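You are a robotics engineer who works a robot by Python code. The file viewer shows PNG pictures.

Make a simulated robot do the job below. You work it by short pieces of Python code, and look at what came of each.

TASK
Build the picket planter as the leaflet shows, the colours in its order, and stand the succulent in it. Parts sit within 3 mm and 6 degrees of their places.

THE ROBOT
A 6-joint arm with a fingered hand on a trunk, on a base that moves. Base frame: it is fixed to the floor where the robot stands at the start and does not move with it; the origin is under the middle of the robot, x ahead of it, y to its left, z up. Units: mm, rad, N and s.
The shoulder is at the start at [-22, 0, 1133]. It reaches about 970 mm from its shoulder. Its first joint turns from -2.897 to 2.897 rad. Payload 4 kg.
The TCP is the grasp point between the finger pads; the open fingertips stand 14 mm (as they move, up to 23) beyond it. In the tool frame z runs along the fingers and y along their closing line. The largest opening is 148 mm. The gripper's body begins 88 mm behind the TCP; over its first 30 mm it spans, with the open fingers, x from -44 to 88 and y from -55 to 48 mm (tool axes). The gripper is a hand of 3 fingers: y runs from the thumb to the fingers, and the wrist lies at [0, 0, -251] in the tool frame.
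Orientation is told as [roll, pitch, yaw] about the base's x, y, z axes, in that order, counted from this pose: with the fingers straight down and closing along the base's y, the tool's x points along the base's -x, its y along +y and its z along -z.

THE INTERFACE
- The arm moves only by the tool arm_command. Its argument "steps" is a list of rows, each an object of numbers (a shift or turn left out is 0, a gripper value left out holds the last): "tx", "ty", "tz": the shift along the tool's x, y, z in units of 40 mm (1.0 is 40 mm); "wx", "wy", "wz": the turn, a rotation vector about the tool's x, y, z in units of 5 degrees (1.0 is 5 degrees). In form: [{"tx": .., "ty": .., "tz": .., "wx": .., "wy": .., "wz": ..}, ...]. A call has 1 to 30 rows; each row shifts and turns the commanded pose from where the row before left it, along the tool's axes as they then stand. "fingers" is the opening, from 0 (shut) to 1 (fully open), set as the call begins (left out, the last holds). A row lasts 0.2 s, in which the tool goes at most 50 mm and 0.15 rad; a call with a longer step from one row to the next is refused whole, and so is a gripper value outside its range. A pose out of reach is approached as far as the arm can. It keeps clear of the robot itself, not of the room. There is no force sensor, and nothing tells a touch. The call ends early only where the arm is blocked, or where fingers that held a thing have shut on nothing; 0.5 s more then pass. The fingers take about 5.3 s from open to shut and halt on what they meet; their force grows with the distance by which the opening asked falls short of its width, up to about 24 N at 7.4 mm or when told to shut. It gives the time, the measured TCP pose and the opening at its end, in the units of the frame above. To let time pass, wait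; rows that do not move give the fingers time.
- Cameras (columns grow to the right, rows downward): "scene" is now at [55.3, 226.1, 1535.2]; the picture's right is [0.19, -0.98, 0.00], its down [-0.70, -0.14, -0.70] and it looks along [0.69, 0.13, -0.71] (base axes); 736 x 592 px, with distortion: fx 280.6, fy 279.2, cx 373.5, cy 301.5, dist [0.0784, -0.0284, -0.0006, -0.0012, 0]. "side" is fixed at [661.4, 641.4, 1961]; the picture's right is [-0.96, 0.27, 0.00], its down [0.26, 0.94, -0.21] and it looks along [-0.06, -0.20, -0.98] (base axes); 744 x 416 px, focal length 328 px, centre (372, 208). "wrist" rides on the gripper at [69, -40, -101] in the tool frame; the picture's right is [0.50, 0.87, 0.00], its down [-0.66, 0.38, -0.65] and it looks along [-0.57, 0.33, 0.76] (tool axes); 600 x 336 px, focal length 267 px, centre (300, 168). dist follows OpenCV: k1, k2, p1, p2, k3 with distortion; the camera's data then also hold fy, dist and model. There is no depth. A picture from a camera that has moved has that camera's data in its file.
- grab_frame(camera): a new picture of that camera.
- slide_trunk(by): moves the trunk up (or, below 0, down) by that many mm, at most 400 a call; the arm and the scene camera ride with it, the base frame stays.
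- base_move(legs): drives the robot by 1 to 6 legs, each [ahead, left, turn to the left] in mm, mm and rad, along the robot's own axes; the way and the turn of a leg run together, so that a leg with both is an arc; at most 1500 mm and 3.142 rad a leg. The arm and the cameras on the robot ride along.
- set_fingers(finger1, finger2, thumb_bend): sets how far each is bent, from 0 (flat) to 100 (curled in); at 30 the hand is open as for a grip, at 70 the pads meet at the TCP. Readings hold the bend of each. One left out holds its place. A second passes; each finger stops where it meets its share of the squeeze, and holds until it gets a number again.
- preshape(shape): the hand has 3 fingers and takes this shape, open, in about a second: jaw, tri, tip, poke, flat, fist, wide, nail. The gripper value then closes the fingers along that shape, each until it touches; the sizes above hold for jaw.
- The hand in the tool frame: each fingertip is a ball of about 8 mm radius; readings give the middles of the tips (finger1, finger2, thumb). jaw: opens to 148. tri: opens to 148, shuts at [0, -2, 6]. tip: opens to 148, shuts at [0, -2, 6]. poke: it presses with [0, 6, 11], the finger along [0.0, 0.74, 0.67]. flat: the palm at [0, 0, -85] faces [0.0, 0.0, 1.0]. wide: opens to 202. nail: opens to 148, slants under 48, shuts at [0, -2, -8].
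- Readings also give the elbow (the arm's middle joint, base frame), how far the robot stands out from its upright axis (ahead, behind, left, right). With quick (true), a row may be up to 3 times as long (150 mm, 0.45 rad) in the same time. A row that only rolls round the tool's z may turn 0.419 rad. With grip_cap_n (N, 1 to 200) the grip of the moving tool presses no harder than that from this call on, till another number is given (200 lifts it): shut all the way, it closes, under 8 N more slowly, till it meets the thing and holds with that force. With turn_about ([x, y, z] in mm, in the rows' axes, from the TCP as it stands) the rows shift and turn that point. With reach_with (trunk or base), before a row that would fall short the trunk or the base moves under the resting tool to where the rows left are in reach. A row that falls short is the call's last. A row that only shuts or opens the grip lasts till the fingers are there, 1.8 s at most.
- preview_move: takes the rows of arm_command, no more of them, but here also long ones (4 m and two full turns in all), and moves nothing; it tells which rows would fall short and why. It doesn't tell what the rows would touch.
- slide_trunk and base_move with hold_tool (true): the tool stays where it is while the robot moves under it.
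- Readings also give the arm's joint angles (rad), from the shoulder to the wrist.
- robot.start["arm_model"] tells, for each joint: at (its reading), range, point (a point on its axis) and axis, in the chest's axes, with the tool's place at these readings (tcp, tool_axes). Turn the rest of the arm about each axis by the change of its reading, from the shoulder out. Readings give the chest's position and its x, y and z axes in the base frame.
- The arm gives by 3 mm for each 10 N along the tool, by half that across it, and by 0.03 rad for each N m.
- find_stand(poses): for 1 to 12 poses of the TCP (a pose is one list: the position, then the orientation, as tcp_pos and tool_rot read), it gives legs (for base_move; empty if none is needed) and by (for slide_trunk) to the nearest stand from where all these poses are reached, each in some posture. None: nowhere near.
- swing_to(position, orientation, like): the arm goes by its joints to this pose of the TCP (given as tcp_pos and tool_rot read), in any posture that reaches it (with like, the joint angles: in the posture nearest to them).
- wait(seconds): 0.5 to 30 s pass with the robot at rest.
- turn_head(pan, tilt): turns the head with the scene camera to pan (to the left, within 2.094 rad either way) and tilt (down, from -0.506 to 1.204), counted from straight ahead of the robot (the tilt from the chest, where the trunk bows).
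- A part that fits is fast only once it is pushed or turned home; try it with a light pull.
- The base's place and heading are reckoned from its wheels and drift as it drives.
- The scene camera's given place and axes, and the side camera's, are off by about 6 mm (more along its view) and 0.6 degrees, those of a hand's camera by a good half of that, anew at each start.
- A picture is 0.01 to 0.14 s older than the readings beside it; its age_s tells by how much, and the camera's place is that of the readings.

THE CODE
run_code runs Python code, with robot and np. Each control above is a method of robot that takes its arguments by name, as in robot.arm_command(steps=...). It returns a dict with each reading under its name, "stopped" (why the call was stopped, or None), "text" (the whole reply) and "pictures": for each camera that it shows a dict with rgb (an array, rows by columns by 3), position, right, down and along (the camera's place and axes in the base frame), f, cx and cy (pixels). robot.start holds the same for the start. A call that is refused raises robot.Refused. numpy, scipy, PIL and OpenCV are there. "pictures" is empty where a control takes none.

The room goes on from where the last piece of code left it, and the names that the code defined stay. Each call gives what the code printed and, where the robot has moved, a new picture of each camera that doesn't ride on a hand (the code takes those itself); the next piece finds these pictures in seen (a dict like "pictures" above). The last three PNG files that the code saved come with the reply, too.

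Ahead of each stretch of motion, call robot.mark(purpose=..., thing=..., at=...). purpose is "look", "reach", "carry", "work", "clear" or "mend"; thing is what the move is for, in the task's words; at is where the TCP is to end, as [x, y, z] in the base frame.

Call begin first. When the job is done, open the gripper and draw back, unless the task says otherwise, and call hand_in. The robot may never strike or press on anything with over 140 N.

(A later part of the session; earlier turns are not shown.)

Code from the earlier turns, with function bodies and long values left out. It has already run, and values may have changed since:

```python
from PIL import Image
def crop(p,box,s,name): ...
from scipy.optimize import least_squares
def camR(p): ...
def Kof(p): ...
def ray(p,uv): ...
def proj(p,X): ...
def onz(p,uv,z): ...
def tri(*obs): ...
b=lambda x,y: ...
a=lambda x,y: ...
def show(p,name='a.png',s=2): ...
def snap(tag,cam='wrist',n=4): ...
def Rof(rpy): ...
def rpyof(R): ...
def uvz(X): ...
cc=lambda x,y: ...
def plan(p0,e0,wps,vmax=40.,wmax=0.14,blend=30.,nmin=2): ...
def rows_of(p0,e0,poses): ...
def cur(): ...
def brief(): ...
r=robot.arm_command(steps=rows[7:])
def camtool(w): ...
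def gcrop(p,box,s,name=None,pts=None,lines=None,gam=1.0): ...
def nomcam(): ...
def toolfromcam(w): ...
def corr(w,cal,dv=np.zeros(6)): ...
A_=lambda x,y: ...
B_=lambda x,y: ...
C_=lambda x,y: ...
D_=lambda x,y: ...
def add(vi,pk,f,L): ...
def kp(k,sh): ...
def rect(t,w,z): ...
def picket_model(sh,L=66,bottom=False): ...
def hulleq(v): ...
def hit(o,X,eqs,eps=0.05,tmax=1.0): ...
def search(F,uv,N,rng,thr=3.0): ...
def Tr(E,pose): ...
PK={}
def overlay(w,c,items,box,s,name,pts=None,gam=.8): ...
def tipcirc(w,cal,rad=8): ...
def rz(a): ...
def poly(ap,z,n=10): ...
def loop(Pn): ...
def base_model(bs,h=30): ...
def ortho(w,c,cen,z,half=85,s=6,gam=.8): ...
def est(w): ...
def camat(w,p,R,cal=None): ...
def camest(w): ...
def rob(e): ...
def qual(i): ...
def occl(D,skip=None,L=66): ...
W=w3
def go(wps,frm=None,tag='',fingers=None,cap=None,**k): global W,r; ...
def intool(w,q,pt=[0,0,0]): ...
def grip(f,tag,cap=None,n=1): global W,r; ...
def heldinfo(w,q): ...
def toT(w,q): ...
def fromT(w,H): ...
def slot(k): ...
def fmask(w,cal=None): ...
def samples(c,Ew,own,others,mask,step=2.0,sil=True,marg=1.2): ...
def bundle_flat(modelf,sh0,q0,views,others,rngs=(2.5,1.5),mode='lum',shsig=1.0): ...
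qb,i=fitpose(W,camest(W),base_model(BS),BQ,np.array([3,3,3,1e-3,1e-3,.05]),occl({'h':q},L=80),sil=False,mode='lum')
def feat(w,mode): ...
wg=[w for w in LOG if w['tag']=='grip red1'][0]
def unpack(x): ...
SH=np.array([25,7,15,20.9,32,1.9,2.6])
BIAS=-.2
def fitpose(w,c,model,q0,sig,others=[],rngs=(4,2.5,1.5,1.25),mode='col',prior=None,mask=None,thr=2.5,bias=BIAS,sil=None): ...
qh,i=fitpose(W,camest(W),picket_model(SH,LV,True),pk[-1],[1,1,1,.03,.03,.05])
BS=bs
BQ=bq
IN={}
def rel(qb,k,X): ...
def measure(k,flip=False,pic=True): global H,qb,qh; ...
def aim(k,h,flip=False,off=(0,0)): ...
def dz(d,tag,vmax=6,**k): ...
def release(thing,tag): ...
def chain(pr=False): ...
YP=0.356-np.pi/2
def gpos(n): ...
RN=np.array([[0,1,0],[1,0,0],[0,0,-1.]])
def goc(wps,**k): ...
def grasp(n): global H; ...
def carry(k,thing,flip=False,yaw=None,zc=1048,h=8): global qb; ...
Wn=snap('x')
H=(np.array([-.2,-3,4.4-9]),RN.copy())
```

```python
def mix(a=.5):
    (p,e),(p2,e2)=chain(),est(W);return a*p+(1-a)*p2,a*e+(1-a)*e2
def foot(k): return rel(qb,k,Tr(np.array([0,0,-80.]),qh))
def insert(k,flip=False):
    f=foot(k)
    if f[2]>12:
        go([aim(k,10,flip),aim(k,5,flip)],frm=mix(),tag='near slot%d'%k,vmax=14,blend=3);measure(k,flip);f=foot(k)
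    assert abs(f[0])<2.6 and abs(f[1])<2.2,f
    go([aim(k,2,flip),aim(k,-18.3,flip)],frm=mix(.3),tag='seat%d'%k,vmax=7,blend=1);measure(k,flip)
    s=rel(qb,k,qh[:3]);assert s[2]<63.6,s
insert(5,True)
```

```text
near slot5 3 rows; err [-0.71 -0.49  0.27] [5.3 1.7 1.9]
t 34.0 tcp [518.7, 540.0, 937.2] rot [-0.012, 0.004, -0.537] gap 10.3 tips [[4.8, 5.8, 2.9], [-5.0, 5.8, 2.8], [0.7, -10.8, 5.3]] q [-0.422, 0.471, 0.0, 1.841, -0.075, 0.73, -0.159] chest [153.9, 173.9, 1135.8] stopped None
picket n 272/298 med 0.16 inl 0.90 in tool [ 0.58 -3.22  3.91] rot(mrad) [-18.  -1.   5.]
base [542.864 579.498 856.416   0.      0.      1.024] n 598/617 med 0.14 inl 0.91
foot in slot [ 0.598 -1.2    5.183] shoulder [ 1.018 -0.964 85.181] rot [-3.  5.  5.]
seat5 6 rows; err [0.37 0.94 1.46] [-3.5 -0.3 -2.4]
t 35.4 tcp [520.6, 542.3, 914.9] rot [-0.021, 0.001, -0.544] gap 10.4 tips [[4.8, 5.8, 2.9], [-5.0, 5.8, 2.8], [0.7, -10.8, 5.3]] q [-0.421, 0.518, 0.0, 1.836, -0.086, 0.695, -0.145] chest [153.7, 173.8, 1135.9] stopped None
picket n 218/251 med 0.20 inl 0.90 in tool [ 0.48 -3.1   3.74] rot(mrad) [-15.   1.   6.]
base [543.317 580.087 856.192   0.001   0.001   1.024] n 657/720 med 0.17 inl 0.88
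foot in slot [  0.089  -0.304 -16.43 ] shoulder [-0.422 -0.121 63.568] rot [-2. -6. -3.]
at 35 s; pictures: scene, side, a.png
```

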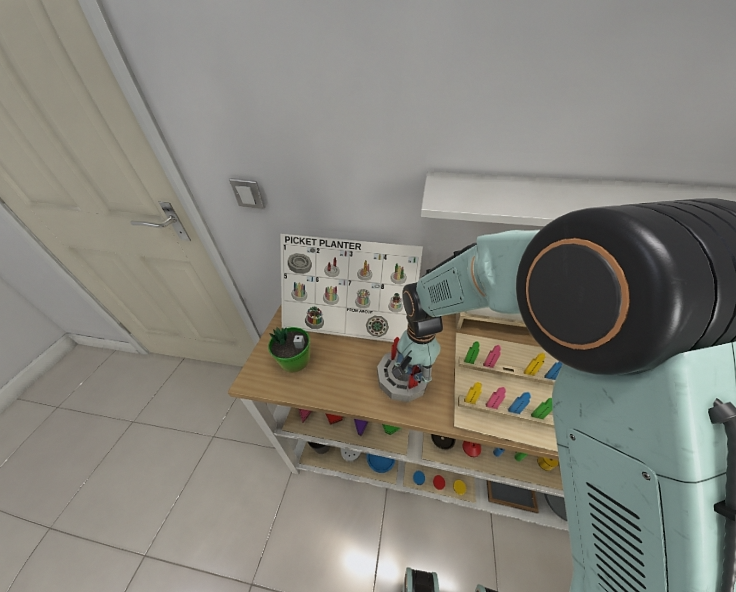

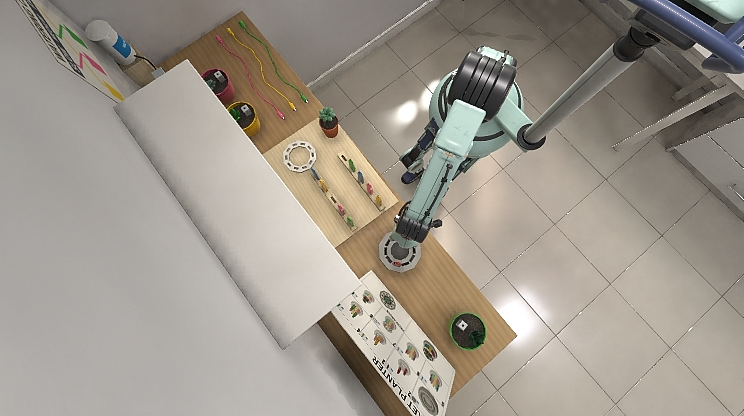

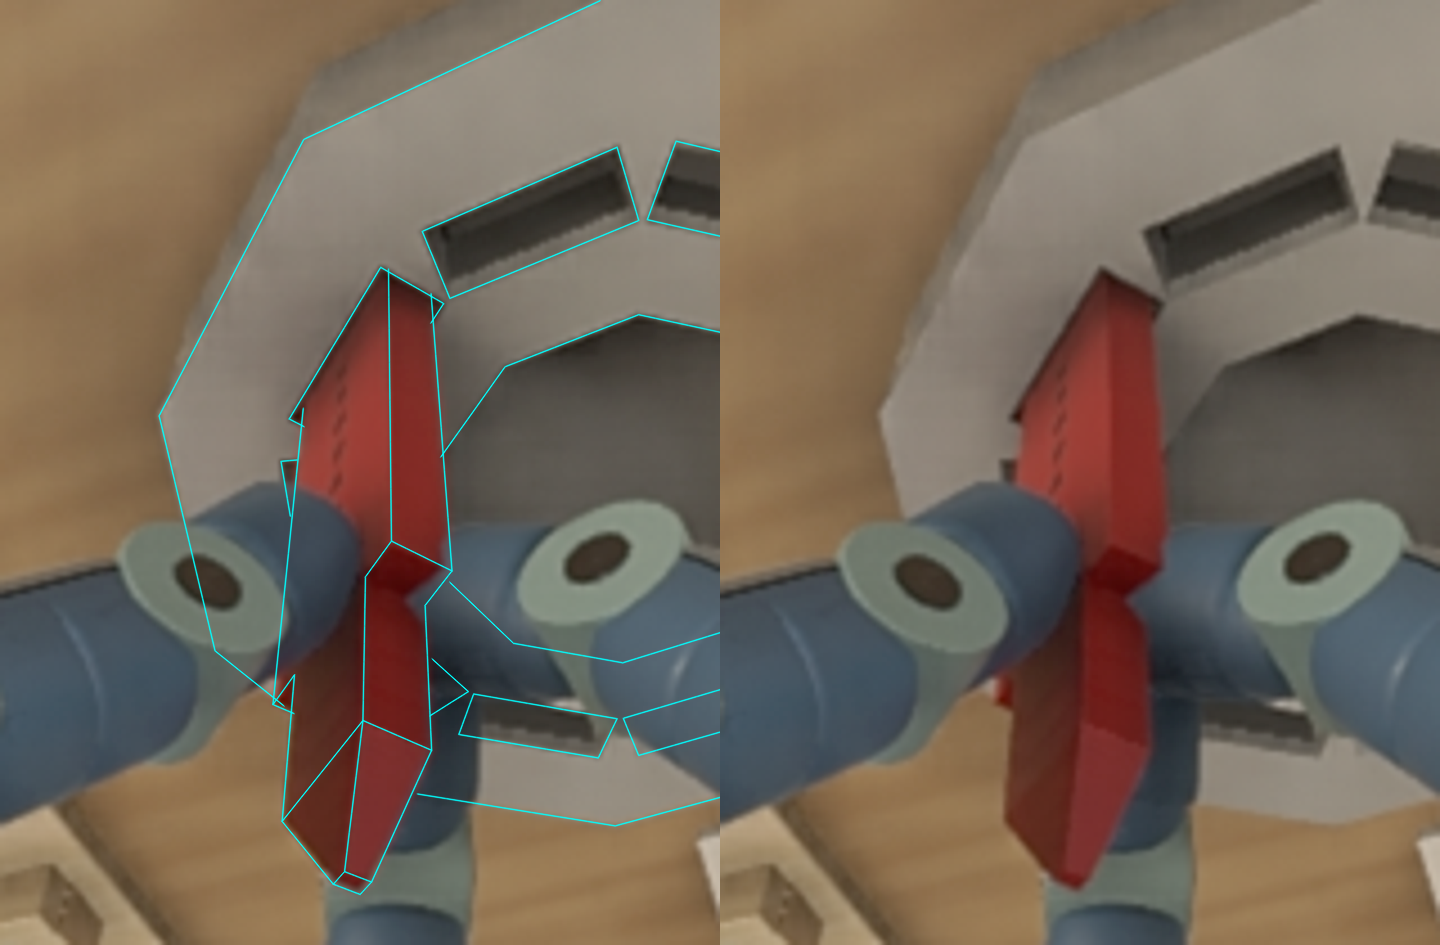

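```python
def letgo(name,k,thing):
    release(thing,'rel%d'%k)
    c=camest(W);q,i=fitpose(W,c,picket_model(SH,60),qh,[1,1,.7,.03,.03,.05],occl(IN))
    b_,j=fitpose(W,c,base_model(BS),BQ,[2,2,1.,1e-3,1e-3,.02],occl({'h':q})+occl(IN),sil=False,mode='lum',bias=0,rngs=(3,2,1.25))
    print('standing',name,q,qual(i),rel(b_,k,q[:3]),'base',b_);IN[name]=q
def fetch(n,thing,zt=995):
    g=gpos(n);p0,e0=chain()
    robot.mark(purpose="reach",thing=thing,at=[float(v) for v in g])
    go([(np.r_[p0[:2],zt],e0),(np.r_[g[:2],zt],[0,0,YP]),(g,[0,0,YP])],frm=(p0,e0),tag='at '+n,blend=22)
    grasp(n)
def grasp(n):
    global H
    q,i=fitpose(W,camest(W),picket_model(SH,60),PK[n],[2,2,.3,.01,.01,.02],occl(PK,n));print('open:',qual(i),heldinfo(W,q))
    t=intool(W,q,[0,0,-9]);assert i['inl']>.7 and abs(t[0])<2.5 and abs(t[1]+3.3)<3,t
    grip(0,'grip '+n,cap=14)
    q,i=fitpose(W,camest(W),picket_model(SH,60),q,[1.5,1.5,.7,.03,.03,.04],occl(PK,n));print('shut:',qual(i),heldinfo(W,q))
    assert i['inl']>.65 and 2<r['finger_gap']<16
    del PK[n];t=intool(W,q,[0,0,-9]);H=(np.array([t[0],t[1]-.4,t[2]-9]),RN.copy())
GY=3.3
letgo('R5',5,'second red picket')
fetch('Yb','first yellow picket')
carry(1,'first yellow picket',yaw=0.08,h=9)
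```

```text
t 36.8 tcp [520.7, 542.1, 913.1] rot [-0.021, 0.001, -0.544] gap 37.8 tips [[23.6, 13.7, 5.8], [-22.9, 13.2, 5.5], [-0.3, -28.3, 5.4]] q [-0.421, 0.52, 0.0, 1.838, -0.086, 0.691, -0.143] chest [153.8, 173.8, 1135.8] stopped None
standing R5 [518.923 539.364 918.87    0.      0.001   1.016] n 260/291 med 0.15 inl 0.94 [-0.331  0.159 62.765] base [543.708 580.333 856.105   0.      0.      1.023]
at Yb 14 rows; err [ 0.97 -0.26 -0.58] [-1.1 -3.6 -0. ]
t 40.1 tcp [736.7, 296.8, 907.5] rot [-0.001, -0.004, -1.215] gap 38.5 tips [[23.1, 13.1, 6.3], [-23.1, 14.4, 6.0], [-0.3, -28.3, 5.4]] q [0.201, 0.66, 0.0, 1.559, 0.031, 0.799, -0.178] chest [153.8, 173.9, 1135.8] stopped None
open: n 260/293 med 0.17 inl 0.96 in tool [ 0.82 -3.82  4.42] rot(mrad) [ 7. 13. -1.]
t 42.0 tcp [736.7, 296.8, 907.8] rot [-0.001, -0.004, -1.215] gap 8.7 tips [[5.6, 5.9, 4.1], [-6.4, 6.7, 3.4], [0.3, -12.4, 5.4]] q [0.201, 0.66, 0.0, 1.559, 0.031, 0.801, -0.176] chest [153.8, 173.8, 1135.8] stopped None
shut: n 211/263 med 0.15 inl 0.92 in tool [ 1.94 -4.05  2.44] rot(mrad) [-3. 14. -9.]
above slot1 18 rows; err [0.07 0.96 0.48] [-2.2 -2.1 -3.1]
t 46.1 tcp [540.3, 633.5, 938.9] rot [-0.003, -0.002, 0.078] gap 7.9 tips [[6.2, 4.9, 3.8], [-6.9, 3.7, 5.3], [0.6, -12.8, 5.0]] q [-0.506, 0.642, 0.0, 1.51, -0.082, 0.883, -0.696] chest [153.8, 173.8, 1135.8] stopped None
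picket n 246/312 med 0.16 inl 0.85 in tool [ 1.27 -4.65  3.42] rot(mrad) [-43.  25.  29.]
base [541.776 580.457 857.128  -0.001   0.001   1.025] n 706/708 med 0.16 inl 0.91
foot in slot [2.882 0.163 7.956] shoulder [-0.428 -1.606 87.868] rot [ 23. -41. -33.]
at 46 s; pictures: scene, side, a.png
```

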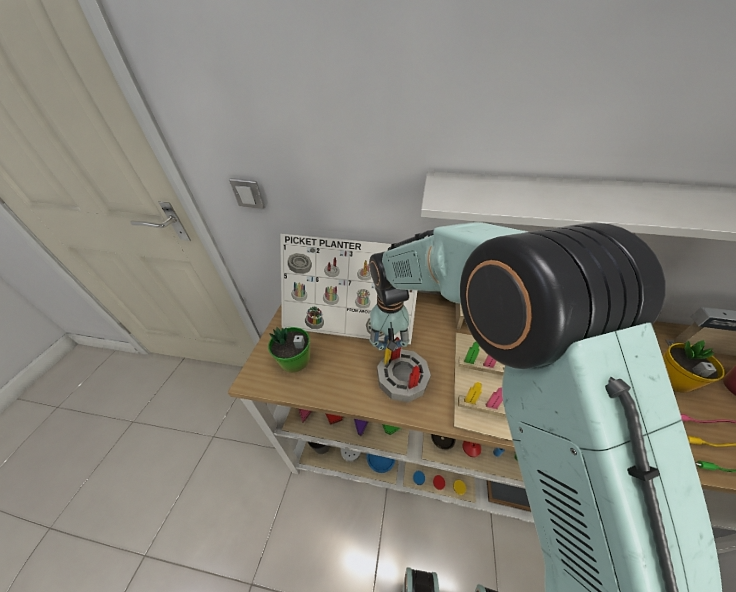

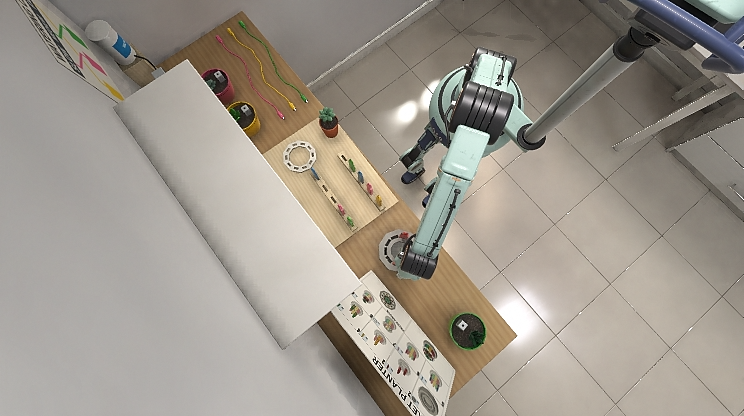

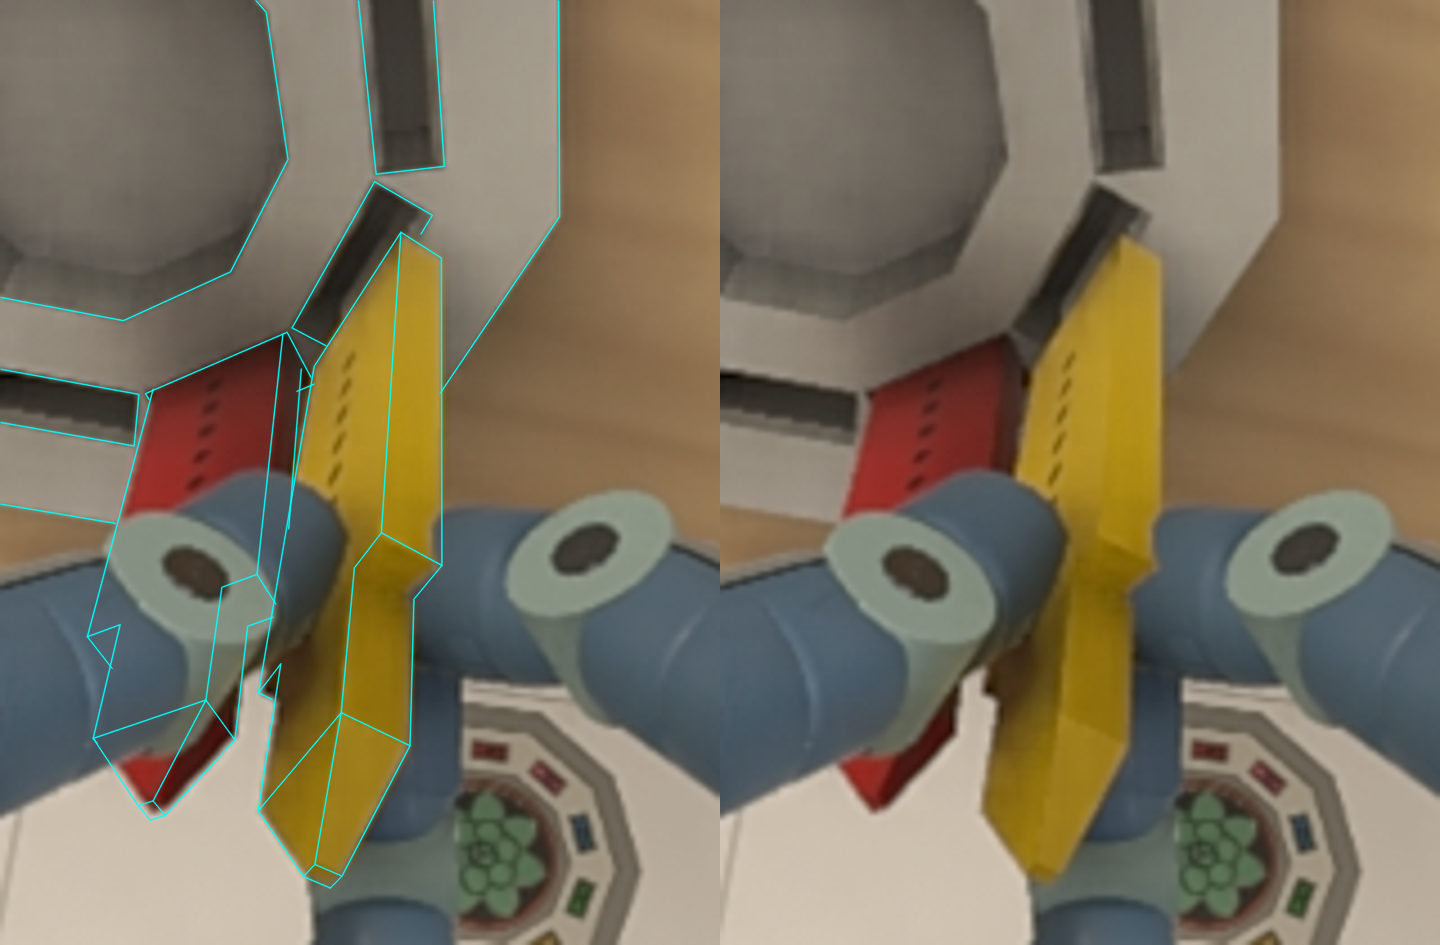

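```python
def fitpose(w,c,model,q0,sig,others=[],rngs=(4,2.5,1.5,1.25),mode='col',prior=None,mask=None,thr=2.5,bias=BIAS,sil=None,bsig=.15):
    E,parts=model;q=np.r_[q0,bias].astype(float);m=fmask(w) if mask is None else mask;pr=np.r_[q0 if prior is None else prior,bias];sig=np.r_[sig,bsig]
    for rng in rngs:
        own=[hulleq(Tr(p,q)) for p in parts]
        I,T,uv,N=samples(c,Tr(E,q),own,others,m,sil=True,step=1.5);S=np.ones(len(I))
        if sil is False or (sil is None and rng<2):
            I2,T2,uv2,N2=samples(c,Tr(E,q),own,others,m,sil=False,step=1.5);s_=~np.isin(I2+T2,I+T)
            I,T,uv,N,S=np.r_[I,I2[s_]],np.r_[T,T2[s_]],np.r_[uv,uv2[s_]],np.r_[N,N2[s_]],np.r_[S,np.zeros(s_.sum())]
        if len(I)<4:return q[:6],dict(n=0,of=0,med=9,inl=0,pts=np.zeros((0,2)),b=0)
        t,ok=search(feat(w,mode),uv,N,rng,thr);I,T,t,N,S=I[ok],T[ok],t[ok],N[ok],S[ok]
        if len(I)<4:return q[:6],dict(n=0,of=0,med=9,inl=0,pts=np.zeros((0,2)),b=0)
        X=E[I,0]+(E[I,1]-E[I,0])*T[:,None];sg=max(.3,rng*.22)
        f=lambda q:((proj(c,Tr(X,q))-t)*N).sum(1)+S*q[6]
        so=least_squares(lambda q:np.r_[rob(f(q)/sg)*.6,(q-pr)/sig],q,x_scale=sig);q=so.x
    e=f(q)
    return q[:6],dict(n=len(e),of=len(ok),med=float(np.median(np.abs(e))),inl=float(np.mean(np.abs(e)<.5)),pts=t,b=q[6])
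def qual(i): return 'n %d/%d med %.2f inl %.2f b %.2f'%(i['n'],i['of'],i['med'],i['inl'],i['b'])
measure(1)
```

```text
picket n 240/309 med 0.13 inl 0.88 b -0.05 in tool [ 0.88 -4.44  3.92] rot(mrad) [-43.  26.  26.]
base [541.728 580.463 857.243  -0.001   0.      1.025] n 707/709 med 0.15 inl 0.91 b -0.12
foot in slot [ 3.066 -0.185  7.343] shoulder [-0.223 -2.052 87.253] rot [ 24. -41. -30.]
at 46 s; pictures: a.png
```

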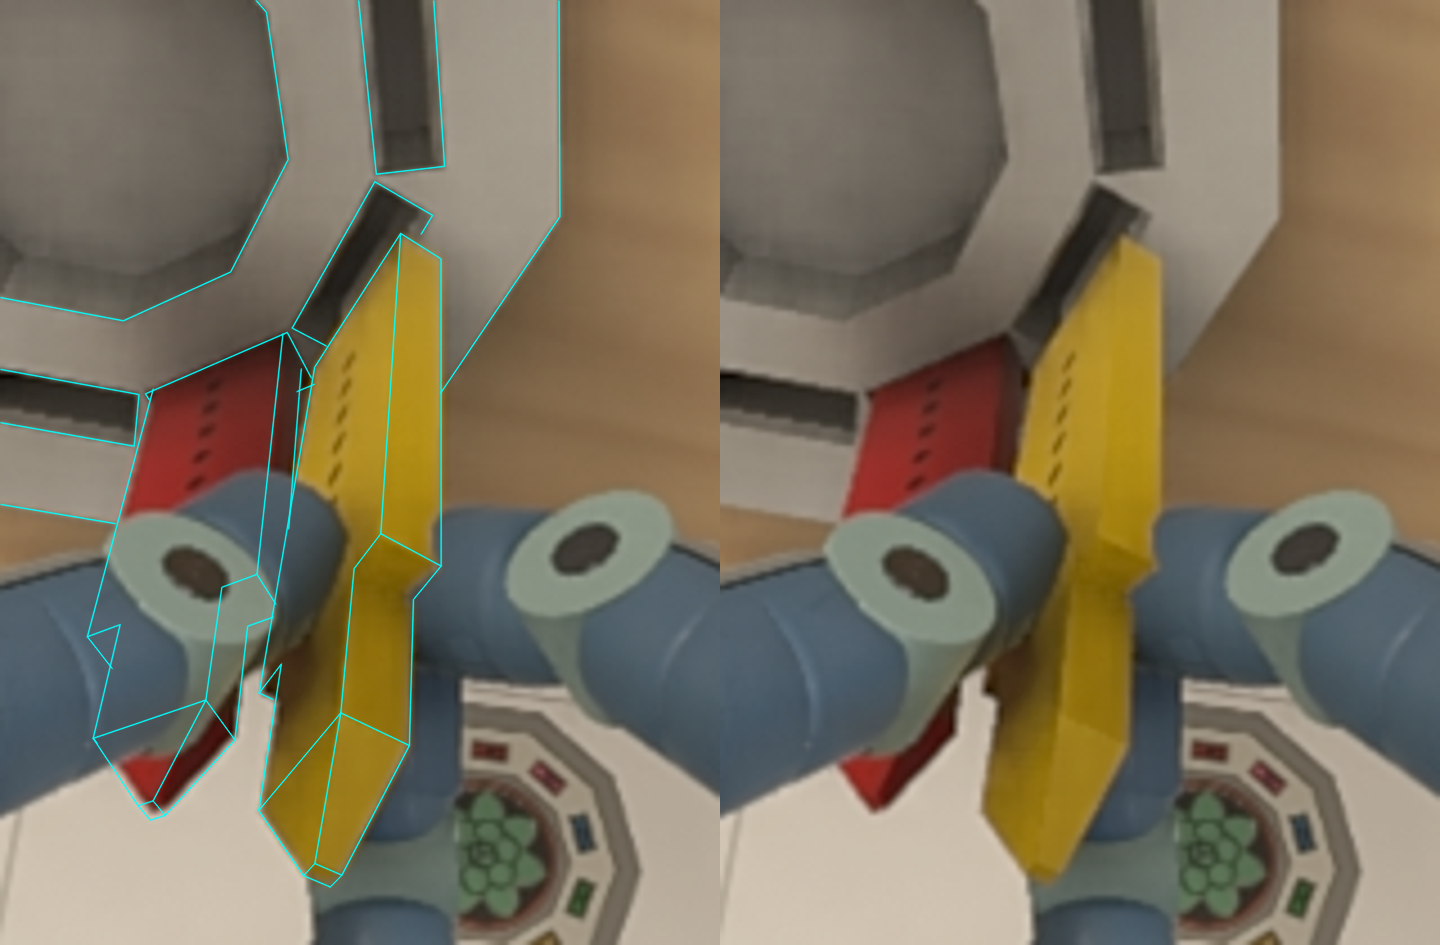

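```python
go([aim(1,4.5)],frm=mix(),tag='near slot1');measure(1)
insert(1)
```

```text
near slot1 2 rows; err [ 1.01 -0.45 -0.99] [1.  1.5 3. ]
t 46.8 tcp [538.6, 633.2, 934.6] rot [-0.042, -0.024, 0.112] gap 8.4 tips [[6.2, 4.9, 3.8], [-6.4, 5.1, 3.6], [0.3, -12.8, 6.0]] q [-0.529, 0.654, 0.0, 1.497, -0.14, 0.901, -0.67] chest [153.8, 173.9, 1135.8] stopped None
picket n 252/311 med 0.17 inl 0.88 b 0.06 in tool [ 0.86 -4.3   4.09] rot(mrad) [-37.  25.  17.]
base [542.4   579.933 856.516  -0.001   0.      1.025] n 712/714 med 0.15 inl 0.93 b -0.13
foot in slot [-0.152 -0.31   4.063] shoulder [ 0.227 -0.348 84.062] rot [ 1.  5. 13.]
seat1 5 rows; err [-0.21  1.09  0.82] [-7.2  1.  -2.2]
t 48.0 tcp [538.3, 633.8, 914.4] rot [-0.045, -0.024, 0.097] gap 8.3 tips [[6.2, 4.9, 3.8], [-6.4, 5.1, 3.6], [0.3, -12.8, 6.0]] q [-0.527, 0.688, 0.0, 1.506, -0.145, 0.86, -0.649] chest [153.9, 173.9, 1135.8] stopped None
picket n 196/266 med 0.16 inl 0.86 b -0.00 in tool [ 1.32 -4.54  4.01] rot(mrad) [-29.  43.  16.]
base [542.393 580.944 856.799  -0.001   0.      1.025] n 696/699 med 0.15 inl 0.90 b -0.21
foot in slot [ -1.307   1.985 -17.638] shoulder [-0.041  0.489 62.338] rot [19. 16. -2.]
at 48 s; pictures: scene, side, a.png
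```

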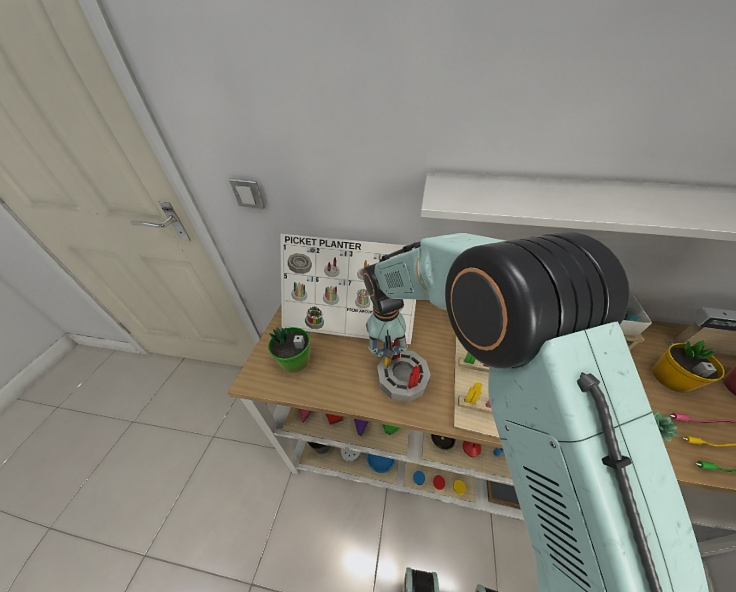

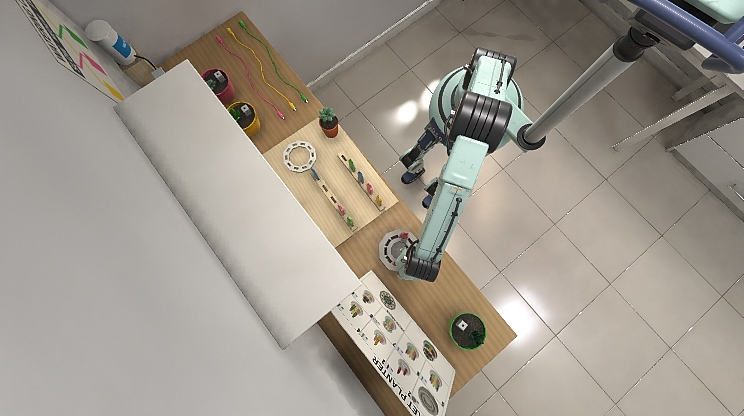

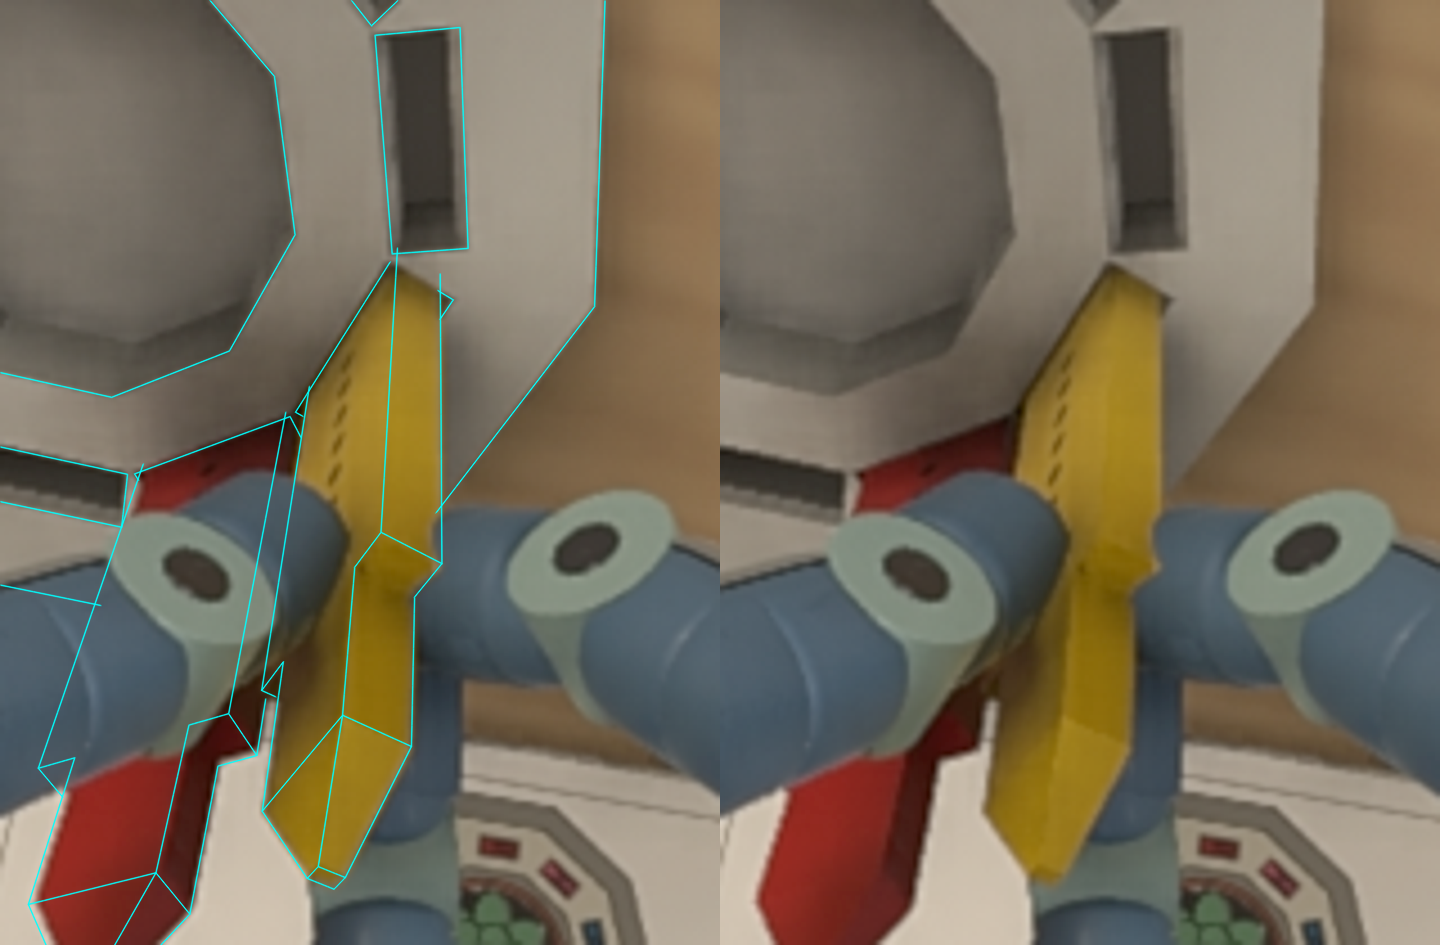

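```python
def grasp(n):
    global H
    q,i=fitpose(W,camest(W),picket_model(SH,60),PK[n],[2,2,.3,.01,.01,.02],occl(PK,n));print('open:',qual(i),heldinfo(W,q))
    t=intool(W,q,[0,0,-9]);assert i['inl']>.7 and abs(t[0])<2.5 and abs(t[1]+3.3)<3,t
    grip(0,'grip '+n,cap=200)
    q,i=fitpose(W,camest(W),picket_model(SH,60),q,[1.5,1.5,.7,.03,.03,.04],occl(PK,n));print('shut:',qual(i),heldinfo(W,q))
    assert i['inl']>.65 and 2<r['finger_gap']<16
    del PK[n];t=intool(W,q,[0,0,-9]);H=(np.array([t[0],t[1]-.6,t[2]-9]),RN.copy())
def insert(k,flip=False):
    f=foot(k)
    if f[2]>12:
        assert np.hypot(*f[:2])<7,f
        go([aim(k,f[2]-12,flip),aim(k,5.5,flip)],frm=mix(.7),tag='near slot%d'%k,vmax=20,blend=4);measure(k,flip);f=foot(k)
    assert abs(f[0])<2.6 and abs(f[1])<2.2,f
    go([aim(k,2,flip),aim(k,-18.5,flip)],frm=mix(.5),tag='seat%d'%k,vmax=7,blend=1);measure(k,flip)
    s=rel(qb,k,qh[:3]);assert s[2]<64,s
letgo('Y1',1,'first yellow picket')
fetch('Yf','second yellow picket')
carry(6,'second yellow picket',yaw=-3.06,h=80)
insert(6)
```

```text
t 49.2 tcp [538.1, 633.7, 913.9] rot [-0.041, -0.025, 0.097] gap 39.4 tips [[23.4, 14.4, 4.5], [-22.5, 13.1, 5.1], [0.1, -28.3, 6.2]] q [-0.527, 0.688, 0.0, 1.508, -0.145, 0.859, -0.649] chest [153.8, 173.8, 1135.8] stopped None
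standing Y1 [538.129 628.24  919.312   0.007   0.      1.647] n 219/294 med 0.12 inl 0.89 b -0.10 [-0.819  0.302 62.644] base [542.305 581.029 856.668  -0.     -0.      1.024]
at Yf 15 rows; err [1.31 1.41 0.4 ] [ 1.5 -1.8 -4.4]
t 52.6 tcp [569.1, 401.9, 908.7] rot [0.001, -0.002, -1.219] gap 39.8 tips [[23.4, 14.4, 4.5], [-23.1, 14.4, 5.8], [0.3, -26.0, 5.6]] q [-0.113, 0.426, 0.0, 2.032, -0.031, 0.559, 0.188] chest [154.0, 173.8, 1135.9] stopped None
open: n 268/285 med 0.15 inl 0.98 b -0.11 in tool [-0.11 -5.03  6.07] rot(mrad) [ 4.  3. -1.]
t 54.7 tcp [568.5, 401.3, 908.2] rot [0.001, -0.001, -1.218] gap 11.2 tips [[6.0, 6.2, 2.6], [-4.3, 6.2, 2.0], [0.2, -10.9, 5.7]] q [-0.113, 0.426, 0.0, 2.032, -0.031, 0.559, 0.187] chest [153.8, 173.8, 1135.8] stopped None
shut: n 211/246 med 0.16 inl 0.94 b 0.07 in tool [-0.26 -2.82  5.02] rot(mrad) [16. -4. -8.]
above slot6 19 rows; err [-1.04  1.26 -0.15] [-4.3  5.1 -0.4]
t 59.0 tcp [545.6, 529.4, 1012.8] rot [-0.004, 0.005, -3.06] gap 10.4 tips [[6.4, 4.2, 3.2], [-4.6, 3.7, 3.1], [0.1, -11.6, 4.5]] q [-0.372, 0.36, 0.0, 1.761, -0.058, 0.897, 2.293] chest [153.8, 173.8, 1135.8] stopped None
picket n 249/299 med 0.14 inl 0.93 b -0.10 in tool [ 0.02 -4.17  5.05] rot(mrad) [ 5. -4. -8.]
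base [540.273 580.603 856.406   0.     -0.      1.025] n 481/484 med 0.13 inl 0.93 b -0.10
foot in slot [-1.697  1.459 79.933] shoulder [ -0.962   1.395 159.93 ] rot [1. 9. 7.]
near slot6 6 rows; err [-0.45 -0.1  -0.5 ] [ 3.5 -4.9 -1.4]
t 60.6 tcp [544.4, 528.6, 937.7] rot [0.009, -0.001, -3.069] gap 10.3 tips [[7.2, 4.0, 2.9], [-4.9, 5.1, 2.5], [0.1, -11.6, 4.5]] q [-0.37, 0.482, 0.0, 1.813, -0.079, 0.737, 2.323] chest [153.8, 173.8, 1135.8] stopped None
picket n 245/280 med 0.14 inl 0.93 b -0.03 in tool [ 0.1  -4.19  5.23] rot(mrad) [ 10.   2. -13.]
base [540.888 579.914 856.552   0.001  -0.      1.024] n 617/641 med 0.13 inl 0.90 b -0.17
foot in slot [-0.758 -0.852  4.662] shoulder [-0.657 -0.929 84.661] rot [1. 1. 5.]
seat6 6 rows; err [0.43 0.12 0.63] [-2.   2.6 -3.5]
t 62.2 tcp [545.6, 528.3, 914.4] rot [0.008, 0.001, -3.077] gap 10.6 tips [[7.2, 4.0, 2.9], [-4.9, 5.1, 2.5], [0.1, -11.6, 4.5]] q [-0.367, 0.522, 0.0, 1.82, -0.082, 0.688, 2.334] chest [153.8, 173.8, 1135.8] stopped None
picket n 200/251 med 0.15 inl 0.92 b -0.04 in tool [-0.05 -4.04  5.15] rot(mrad) [ 10.  -2. -11.]
base [541.517 579.73  856.564   0.001  -0.      1.024] n 629/666 med 0.17 inl 0.84 b -0.17
foot in slot [ -0.321  -0.348 -17.786] shoulder [-0.171 -0.283 62.214] rot [-1.  2. -6.]
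at 62 s; pictures: scene, side, a.png
```

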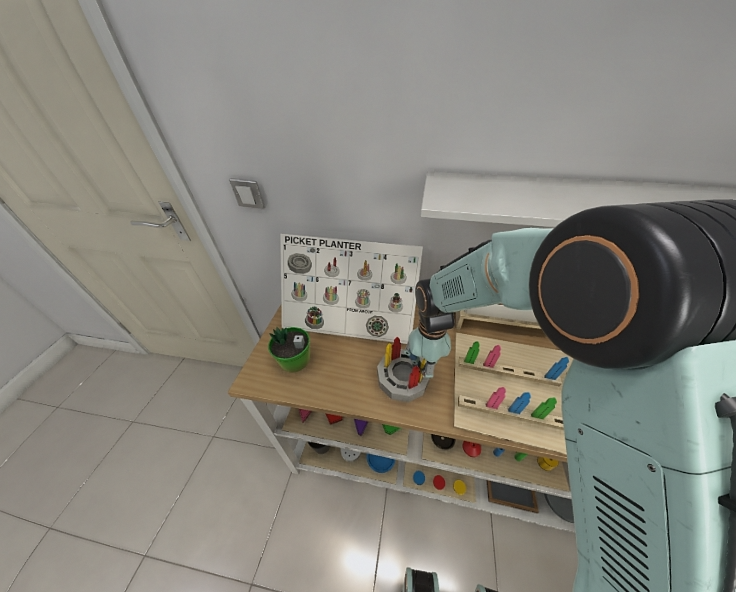

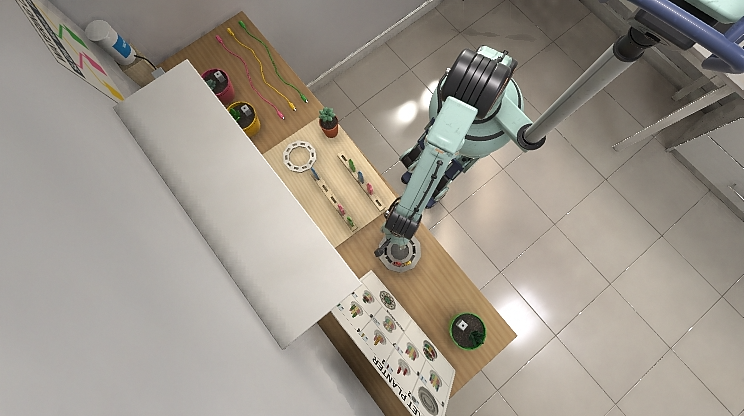

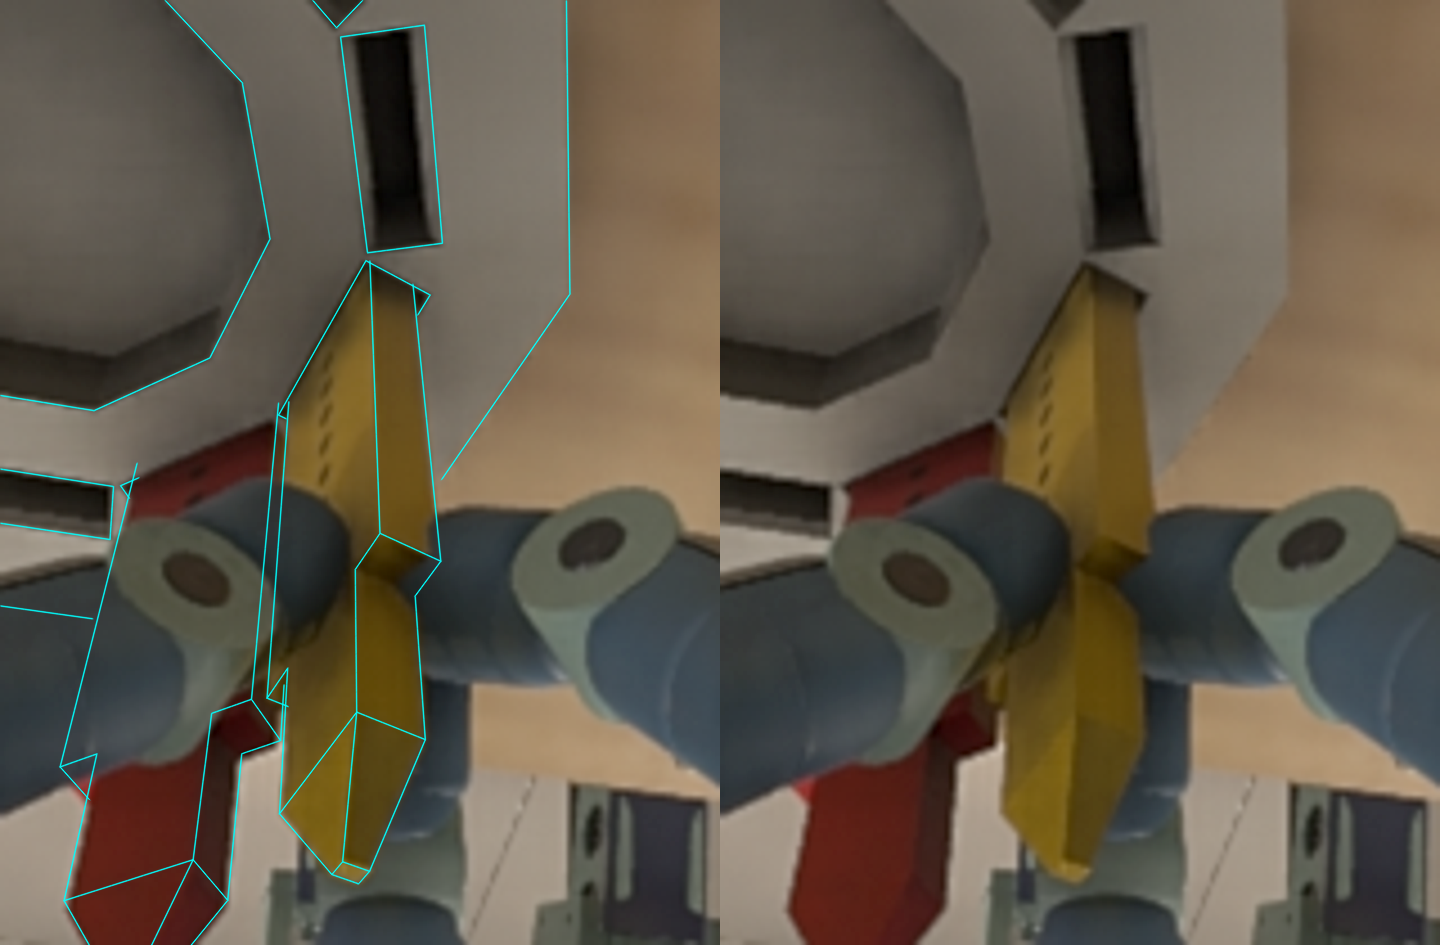

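```python
BQ[:2]=[542.0,580.0]
letgo('Y6',6,'second yellow picket')
fetch('Gf','first green picket')
carry(2,'first green picket',yaw=0.71,h=80)
insert(2)
```

```text
t 63.3 tcp [545.6, 528.3, 914.3] rot [0.008, 0.001, -3.077] gap 39.1 tips [[22.8, 13.7, 5.7], [-22.9, 14.3, 5.9], [0.5, -28.0, 5.8]] q [-0.367, 0.522, 0.0, 1.82, -0.082, 0.688, 2.334] chest [153.8, 173.8, 1135.8] stopped None
standing Y6 [545.477 531.235 919.182   0.004   0.013  -1.495] n 255/291 med 0.12 inl 0.95 b -0.15 [ 0.43  -0.003 62.65 ] base [541.562 579.72  856.532   0.001   0.      1.023]
at Gf 19 rows; err [-0.48  0.81  0.78] [-1.4 -3.9 -0.2]
t 67.6 tcp [622.9, 255.5, 908.9] rot [-0.002, -0.004, -1.215] gap 39.1 tips [[22.8, 13.7, 5.7], [-23.1, 12.9, 6.0], [0.5, -28.0, 5.8]] q [0.241, 0.435, 0.0, 2.019, 0.051, 0.567, -0.237] chest [153.7, 173.8, 1135.8] stopped None
open: n 255/287 med 0.12 inl 0.96 b -0.06 in tool [-1.44 -3.43  6.36] rot(mrad) [ 3.  7. -1.]
t 69.5 tcp [622.9, 255.5, 909.0] rot [-0.002, -0.004, -1.215] gap 10.8 tips [[4.6, 5.1, 2.4], [-4.8, 5.2, 3.2], [-0.2, -11.6, 4.9]] q [0.241, 0.435, 0.0, 2.019, 0.051, 0.567, -0.237] chest [153.8, 173.8, 1135.8] stopped None
shut: n 177/243 med 0.13 inl 0.95 b 0.07 in tool [-1.56 -3.09  5.1 ] rot(mrad) [-5. 12. -0.]
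above slot2 20 rows; err [ 0.95  0.07 -0.63] [-3.4 -2.6 -5.3]
t 74.0 tcp [506.9, 618.0, 1012.1] rot [-0.004, -0.003, 0.705] gap 10.7 tips [[4.5, 5.6, 2.5], [-5.0, 6.2, 3.2], [0.4, -10.7, 5.6]] q [-0.55, 0.466, 0.0, 1.595, -0.082, 0.972, -1.285] chest [153.9, 173.8, 1135.8] stopped None
picket n 270/294 med 0.11 inl 0.96 b -0.02 in tool [-1.17 -3.08  4.53] rot(mrad) [-15.  13.  -4.]
base [543.266 579.558 856.446  -0.      0.      1.024] n 478/485 med 0.10 inl 0.94 b -0.06
foot in slot [ 1.983  1.051 80.018] shoulder [  1.081   0.243 160.009] rot [ 10. -11.  -1.]
near slot2 6 rows; err [-1.02  0.89 -0.22] [ 2.5  2.4 -1.3]
t 75.6 tcp [508.0, 619.1, 936.9] rot [-0.012, -0.01, 0.704] gap 10.7 tips [[4.5, 5.6, 2.5], [-5.0, 6.2, 3.2], [0.4, -10.7, 5.6]] q [-0.543, 0.572, 0.0, 1.655, -0.108, 0.803, -1.262] chest [153.8, 173.8, 1135.8] stopped None
picket n 259/296 med 0.11 inl 0.97 b 0.01 in tool [-1.01 -3.16  4.39] rot(mrad) [-14.  14.  -6.]
base [542.177 580.075 856.352  -0.      0.001   1.024] n 698/700 med 0.15 inl 0.88 b -0.21
foot in slot [0.322 0.15  5.501] shoulder [ 0.155 -0.171 85.5  ] rot [ 4. -2.  0.]
seat2 6 rows; err [0.56 0.07 0.74] [-0.2 -4.7 -0.1]
t 77.1 tcp [508.3, 619.4, 913.5] rot [-0.015, -0.019, 0.703] gap 10.7 tips [[4.5, 5.6, 2.5], [-5.0, 6.2, 3.2], [0.4, -10.7, 5.6]] q [-0.541, 0.609, 0.0, 1.667, -0.12, 0.745, -1.251] chest [153.7, 173.7, 1135.8] stopped None
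picket n 214/249 med 0.11 inl 0.98 b 0.02 in tool [-0.98 -3.13  4.16] rot(mrad) [-13.  25.  -7.]
base [542.28  579.722 856.529  -0.001  -0.      1.025] n 684/703 med 0.17 inl 0.84 b -0.16
foot in slot [ -0.01   -0.199 -17.702] shoulder [ 0.069 -0.69  62.297] rot [6. 1. 1.]
at 77 s; pictures: scene, side, a.png
```

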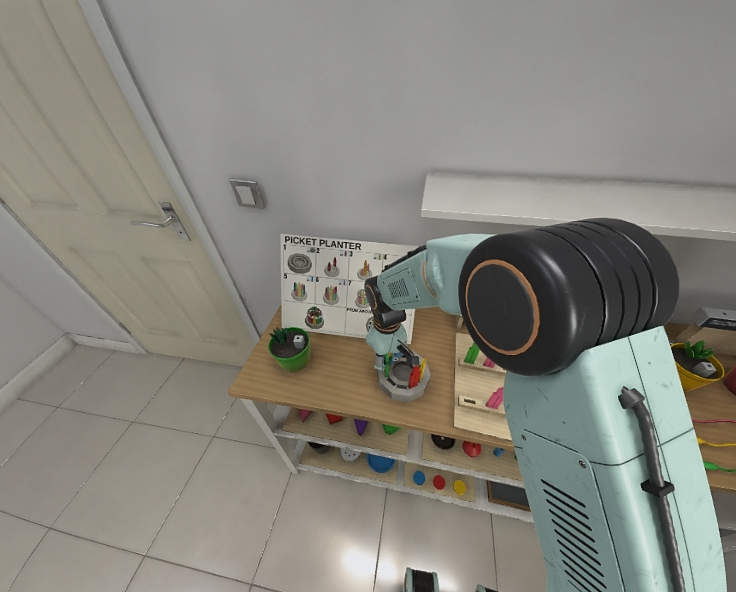

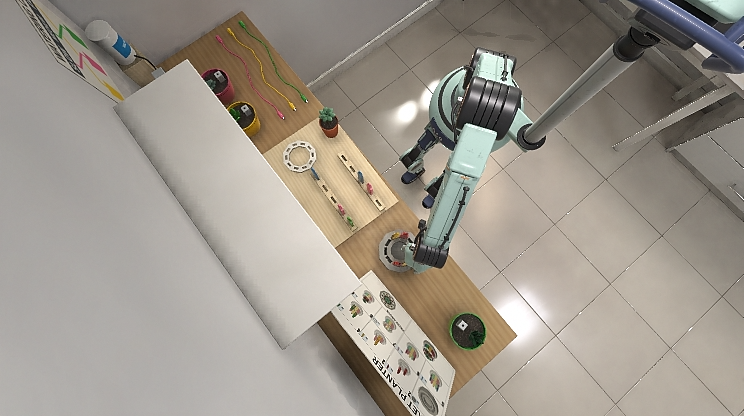

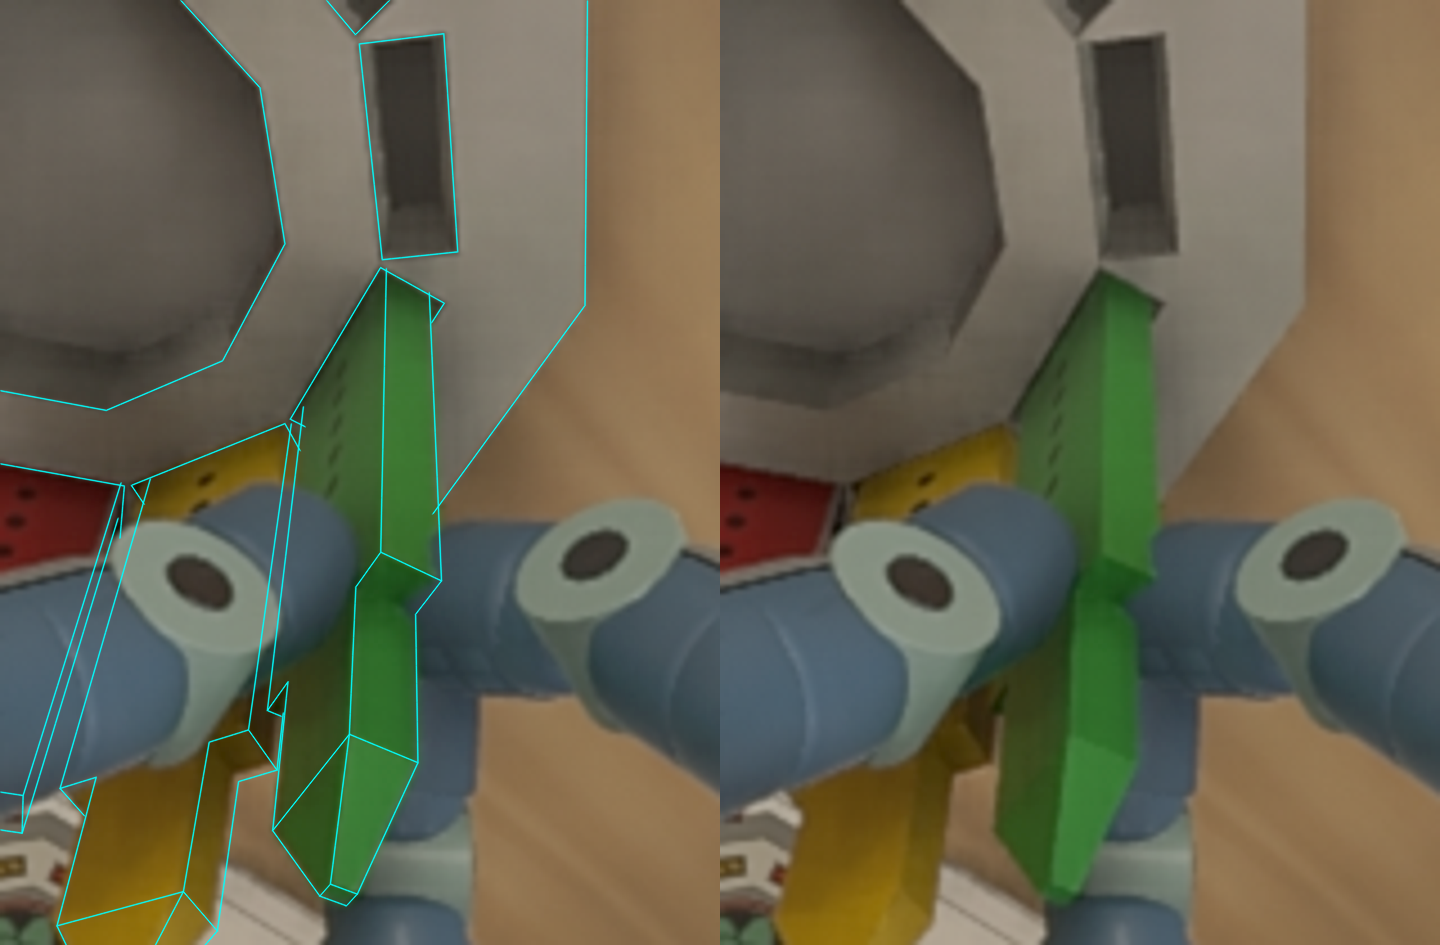

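```python
letgo('G2',2,'first green picket')
fetch('Gb','second green picket')
carry(7,'second green picket',yaw=-2.43,h=80)
insert(7)
```

```text
t 78.3 tcp [508.4, 619.1, 912.7] rot [-0.013, -0.019, 0.706] gap 38.2 tips [[23.1, 13.0, 4.3], [-23.8, 14.8, 5.6], [0.5, -28.2, 6.0]] q [-0.541, 0.609, 0.0, 1.669, -0.12, 0.744, -1.251] chest [153.8, 173.8, 1135.8] stopped None
standing G2 [511.091 617.28  918.805   0.005   0.005   2.282] n 252/295 med 0.10 inl 0.96 b -0.08 [ 0.094 -0.094 62.504] base [542.492 580.57  856.301  -0.001  -0.      1.024]
at Gb 19 rows; err [-0.2   0.7   0.46] [1.8 1.7 0.8]
t 82.5 tcp [680.7, 443.1, 908.9] rot [0.002, 0.001, -1.214] gap 38.1 tips [[22.9, 12.9, 5.8], [-23.8, 14.0, 6.5], [-0.1, -27.2, 6.1]] q [-0.08, 0.648, 0.0, 1.574, -0.012, 0.794, 0.129] chest [153.9, 173.9, 1135.8] stopped None
open: n 263/286 med 0.14 inl 0.97 b -0.10 in tool [ 0.05 -4.02  6.25] rot(mrad) [ 4. -1.  1.]
t 84.6 tcp [680.5, 443.0, 909.2] rot [0.002, 0.001, -1.214] gap 5.8 tips [[5.1, 4.9, 4.6], [-5.3, 4.8, 4.4], [0.0, -11.7, 5.4]] q [-0.08, 0.646, 0.0, 1.574, -0.012, 0.794, 0.129] chest [153.8, 173.8, 1135.8] stopped None
shut: n 189/241 med 0.14 inl 0.94 b -0.00 in tool [-0.37 -3.64  5.85] rot(mrad) [-4. -7. -7.]
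above slot7 15 rows; err [-1.92  0.   -0.35] [1.4 0.9 0.7]
t 88.0 tcp [574.0, 540.5, 1012.8] rot [0.002, 0.002, -2.431] gap 5.8 tips [[5.1, 4.9, 4.6], [-5.3, 4.8, 4.4], [0.0, -11.7, 5.4]] q [-0.349, 0.429, 0.0, 1.639, -0.051, 0.956, 1.634] chest [153.9, 173.9, 1135.8] stopped None
picket n 228/291 med 0.11 inl 0.97 b -0.01 in tool [-0.41 -3.57  5.73] rot(mrad) [-18.  -9. -14.]
base [540.739 578.888 856.36    0.     -0.      1.024] n 408/416 med 0.13 inl 0.93 b -0.09
foot in slot [ 0.783 -0.351 79.926] shoulder [ -0.771   0.283 159.908] rot [ -8. -19.  16.]
near slot7 6 rows; err [ 0.39  0.2  -0.16] [ 0.1  1.1 -0.1]
t 89.5 tcp [575.4, 539.8, 938.2] rot [-0.018, 0.01, -2.446] gap 5.8 tips [[5.1, 4.9, 4.6], [-5.3, 4.8, 4.4], [0.0, -11.7, 5.4]] q [-0.335, 0.532, 0.0, 1.709, -0.035, 0.773, 1.632] chest [153.9, 173.9, 1135.8] stopped None
picket n 235/294 med 0.13 inl 0.94 b 0.01 in tool [-0.44 -3.57  5.92] rot(mrad) [-15.  -4. -12.]
base [541.651 579.468 856.854   0.001   0.      1.026] n 572/599 med 0.11 inl 0.89 b -0.15
foot in slot [-0.27  -0.364  4.649] shoulder [-0.025 -0.816 84.647] rot [ 6.  3. -4.]
seat7 6 rows; err [-0.25  0.1  -0.43] [-3.2  6.8 -4. ]
t 91.1 tcp [575.5, 541.3, 915.5] rot [-0.018, 0.011, -2.446] gap 5.8 tips [[5.1, 4.9, 4.6], [-5.3, 4.8, 4.4], [0.0, -11.7, 5.4]] q [-0.333, 0.574, 0.0, 1.714, -0.037, 0.726, 1.634] chest [153.8, 173.8, 1135.8] stopped None
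picket n 168/242 med 0.15 inl 0.91 b 0.06 in tool [-0.49 -3.52  5.76] rot(mrad) [-17.  -9. -19.]
base [541.692 578.959 856.222   0.001   0.001   1.026] n 599/645 med 0.15 inl 0.88 b -0.19
foot in slot [ -0.702   0.378 -18.119] shoulder [-0.617  0.168 61.881] rot [3. 1. 3.]
at 91 s; pictures: scene, side, a.png
```

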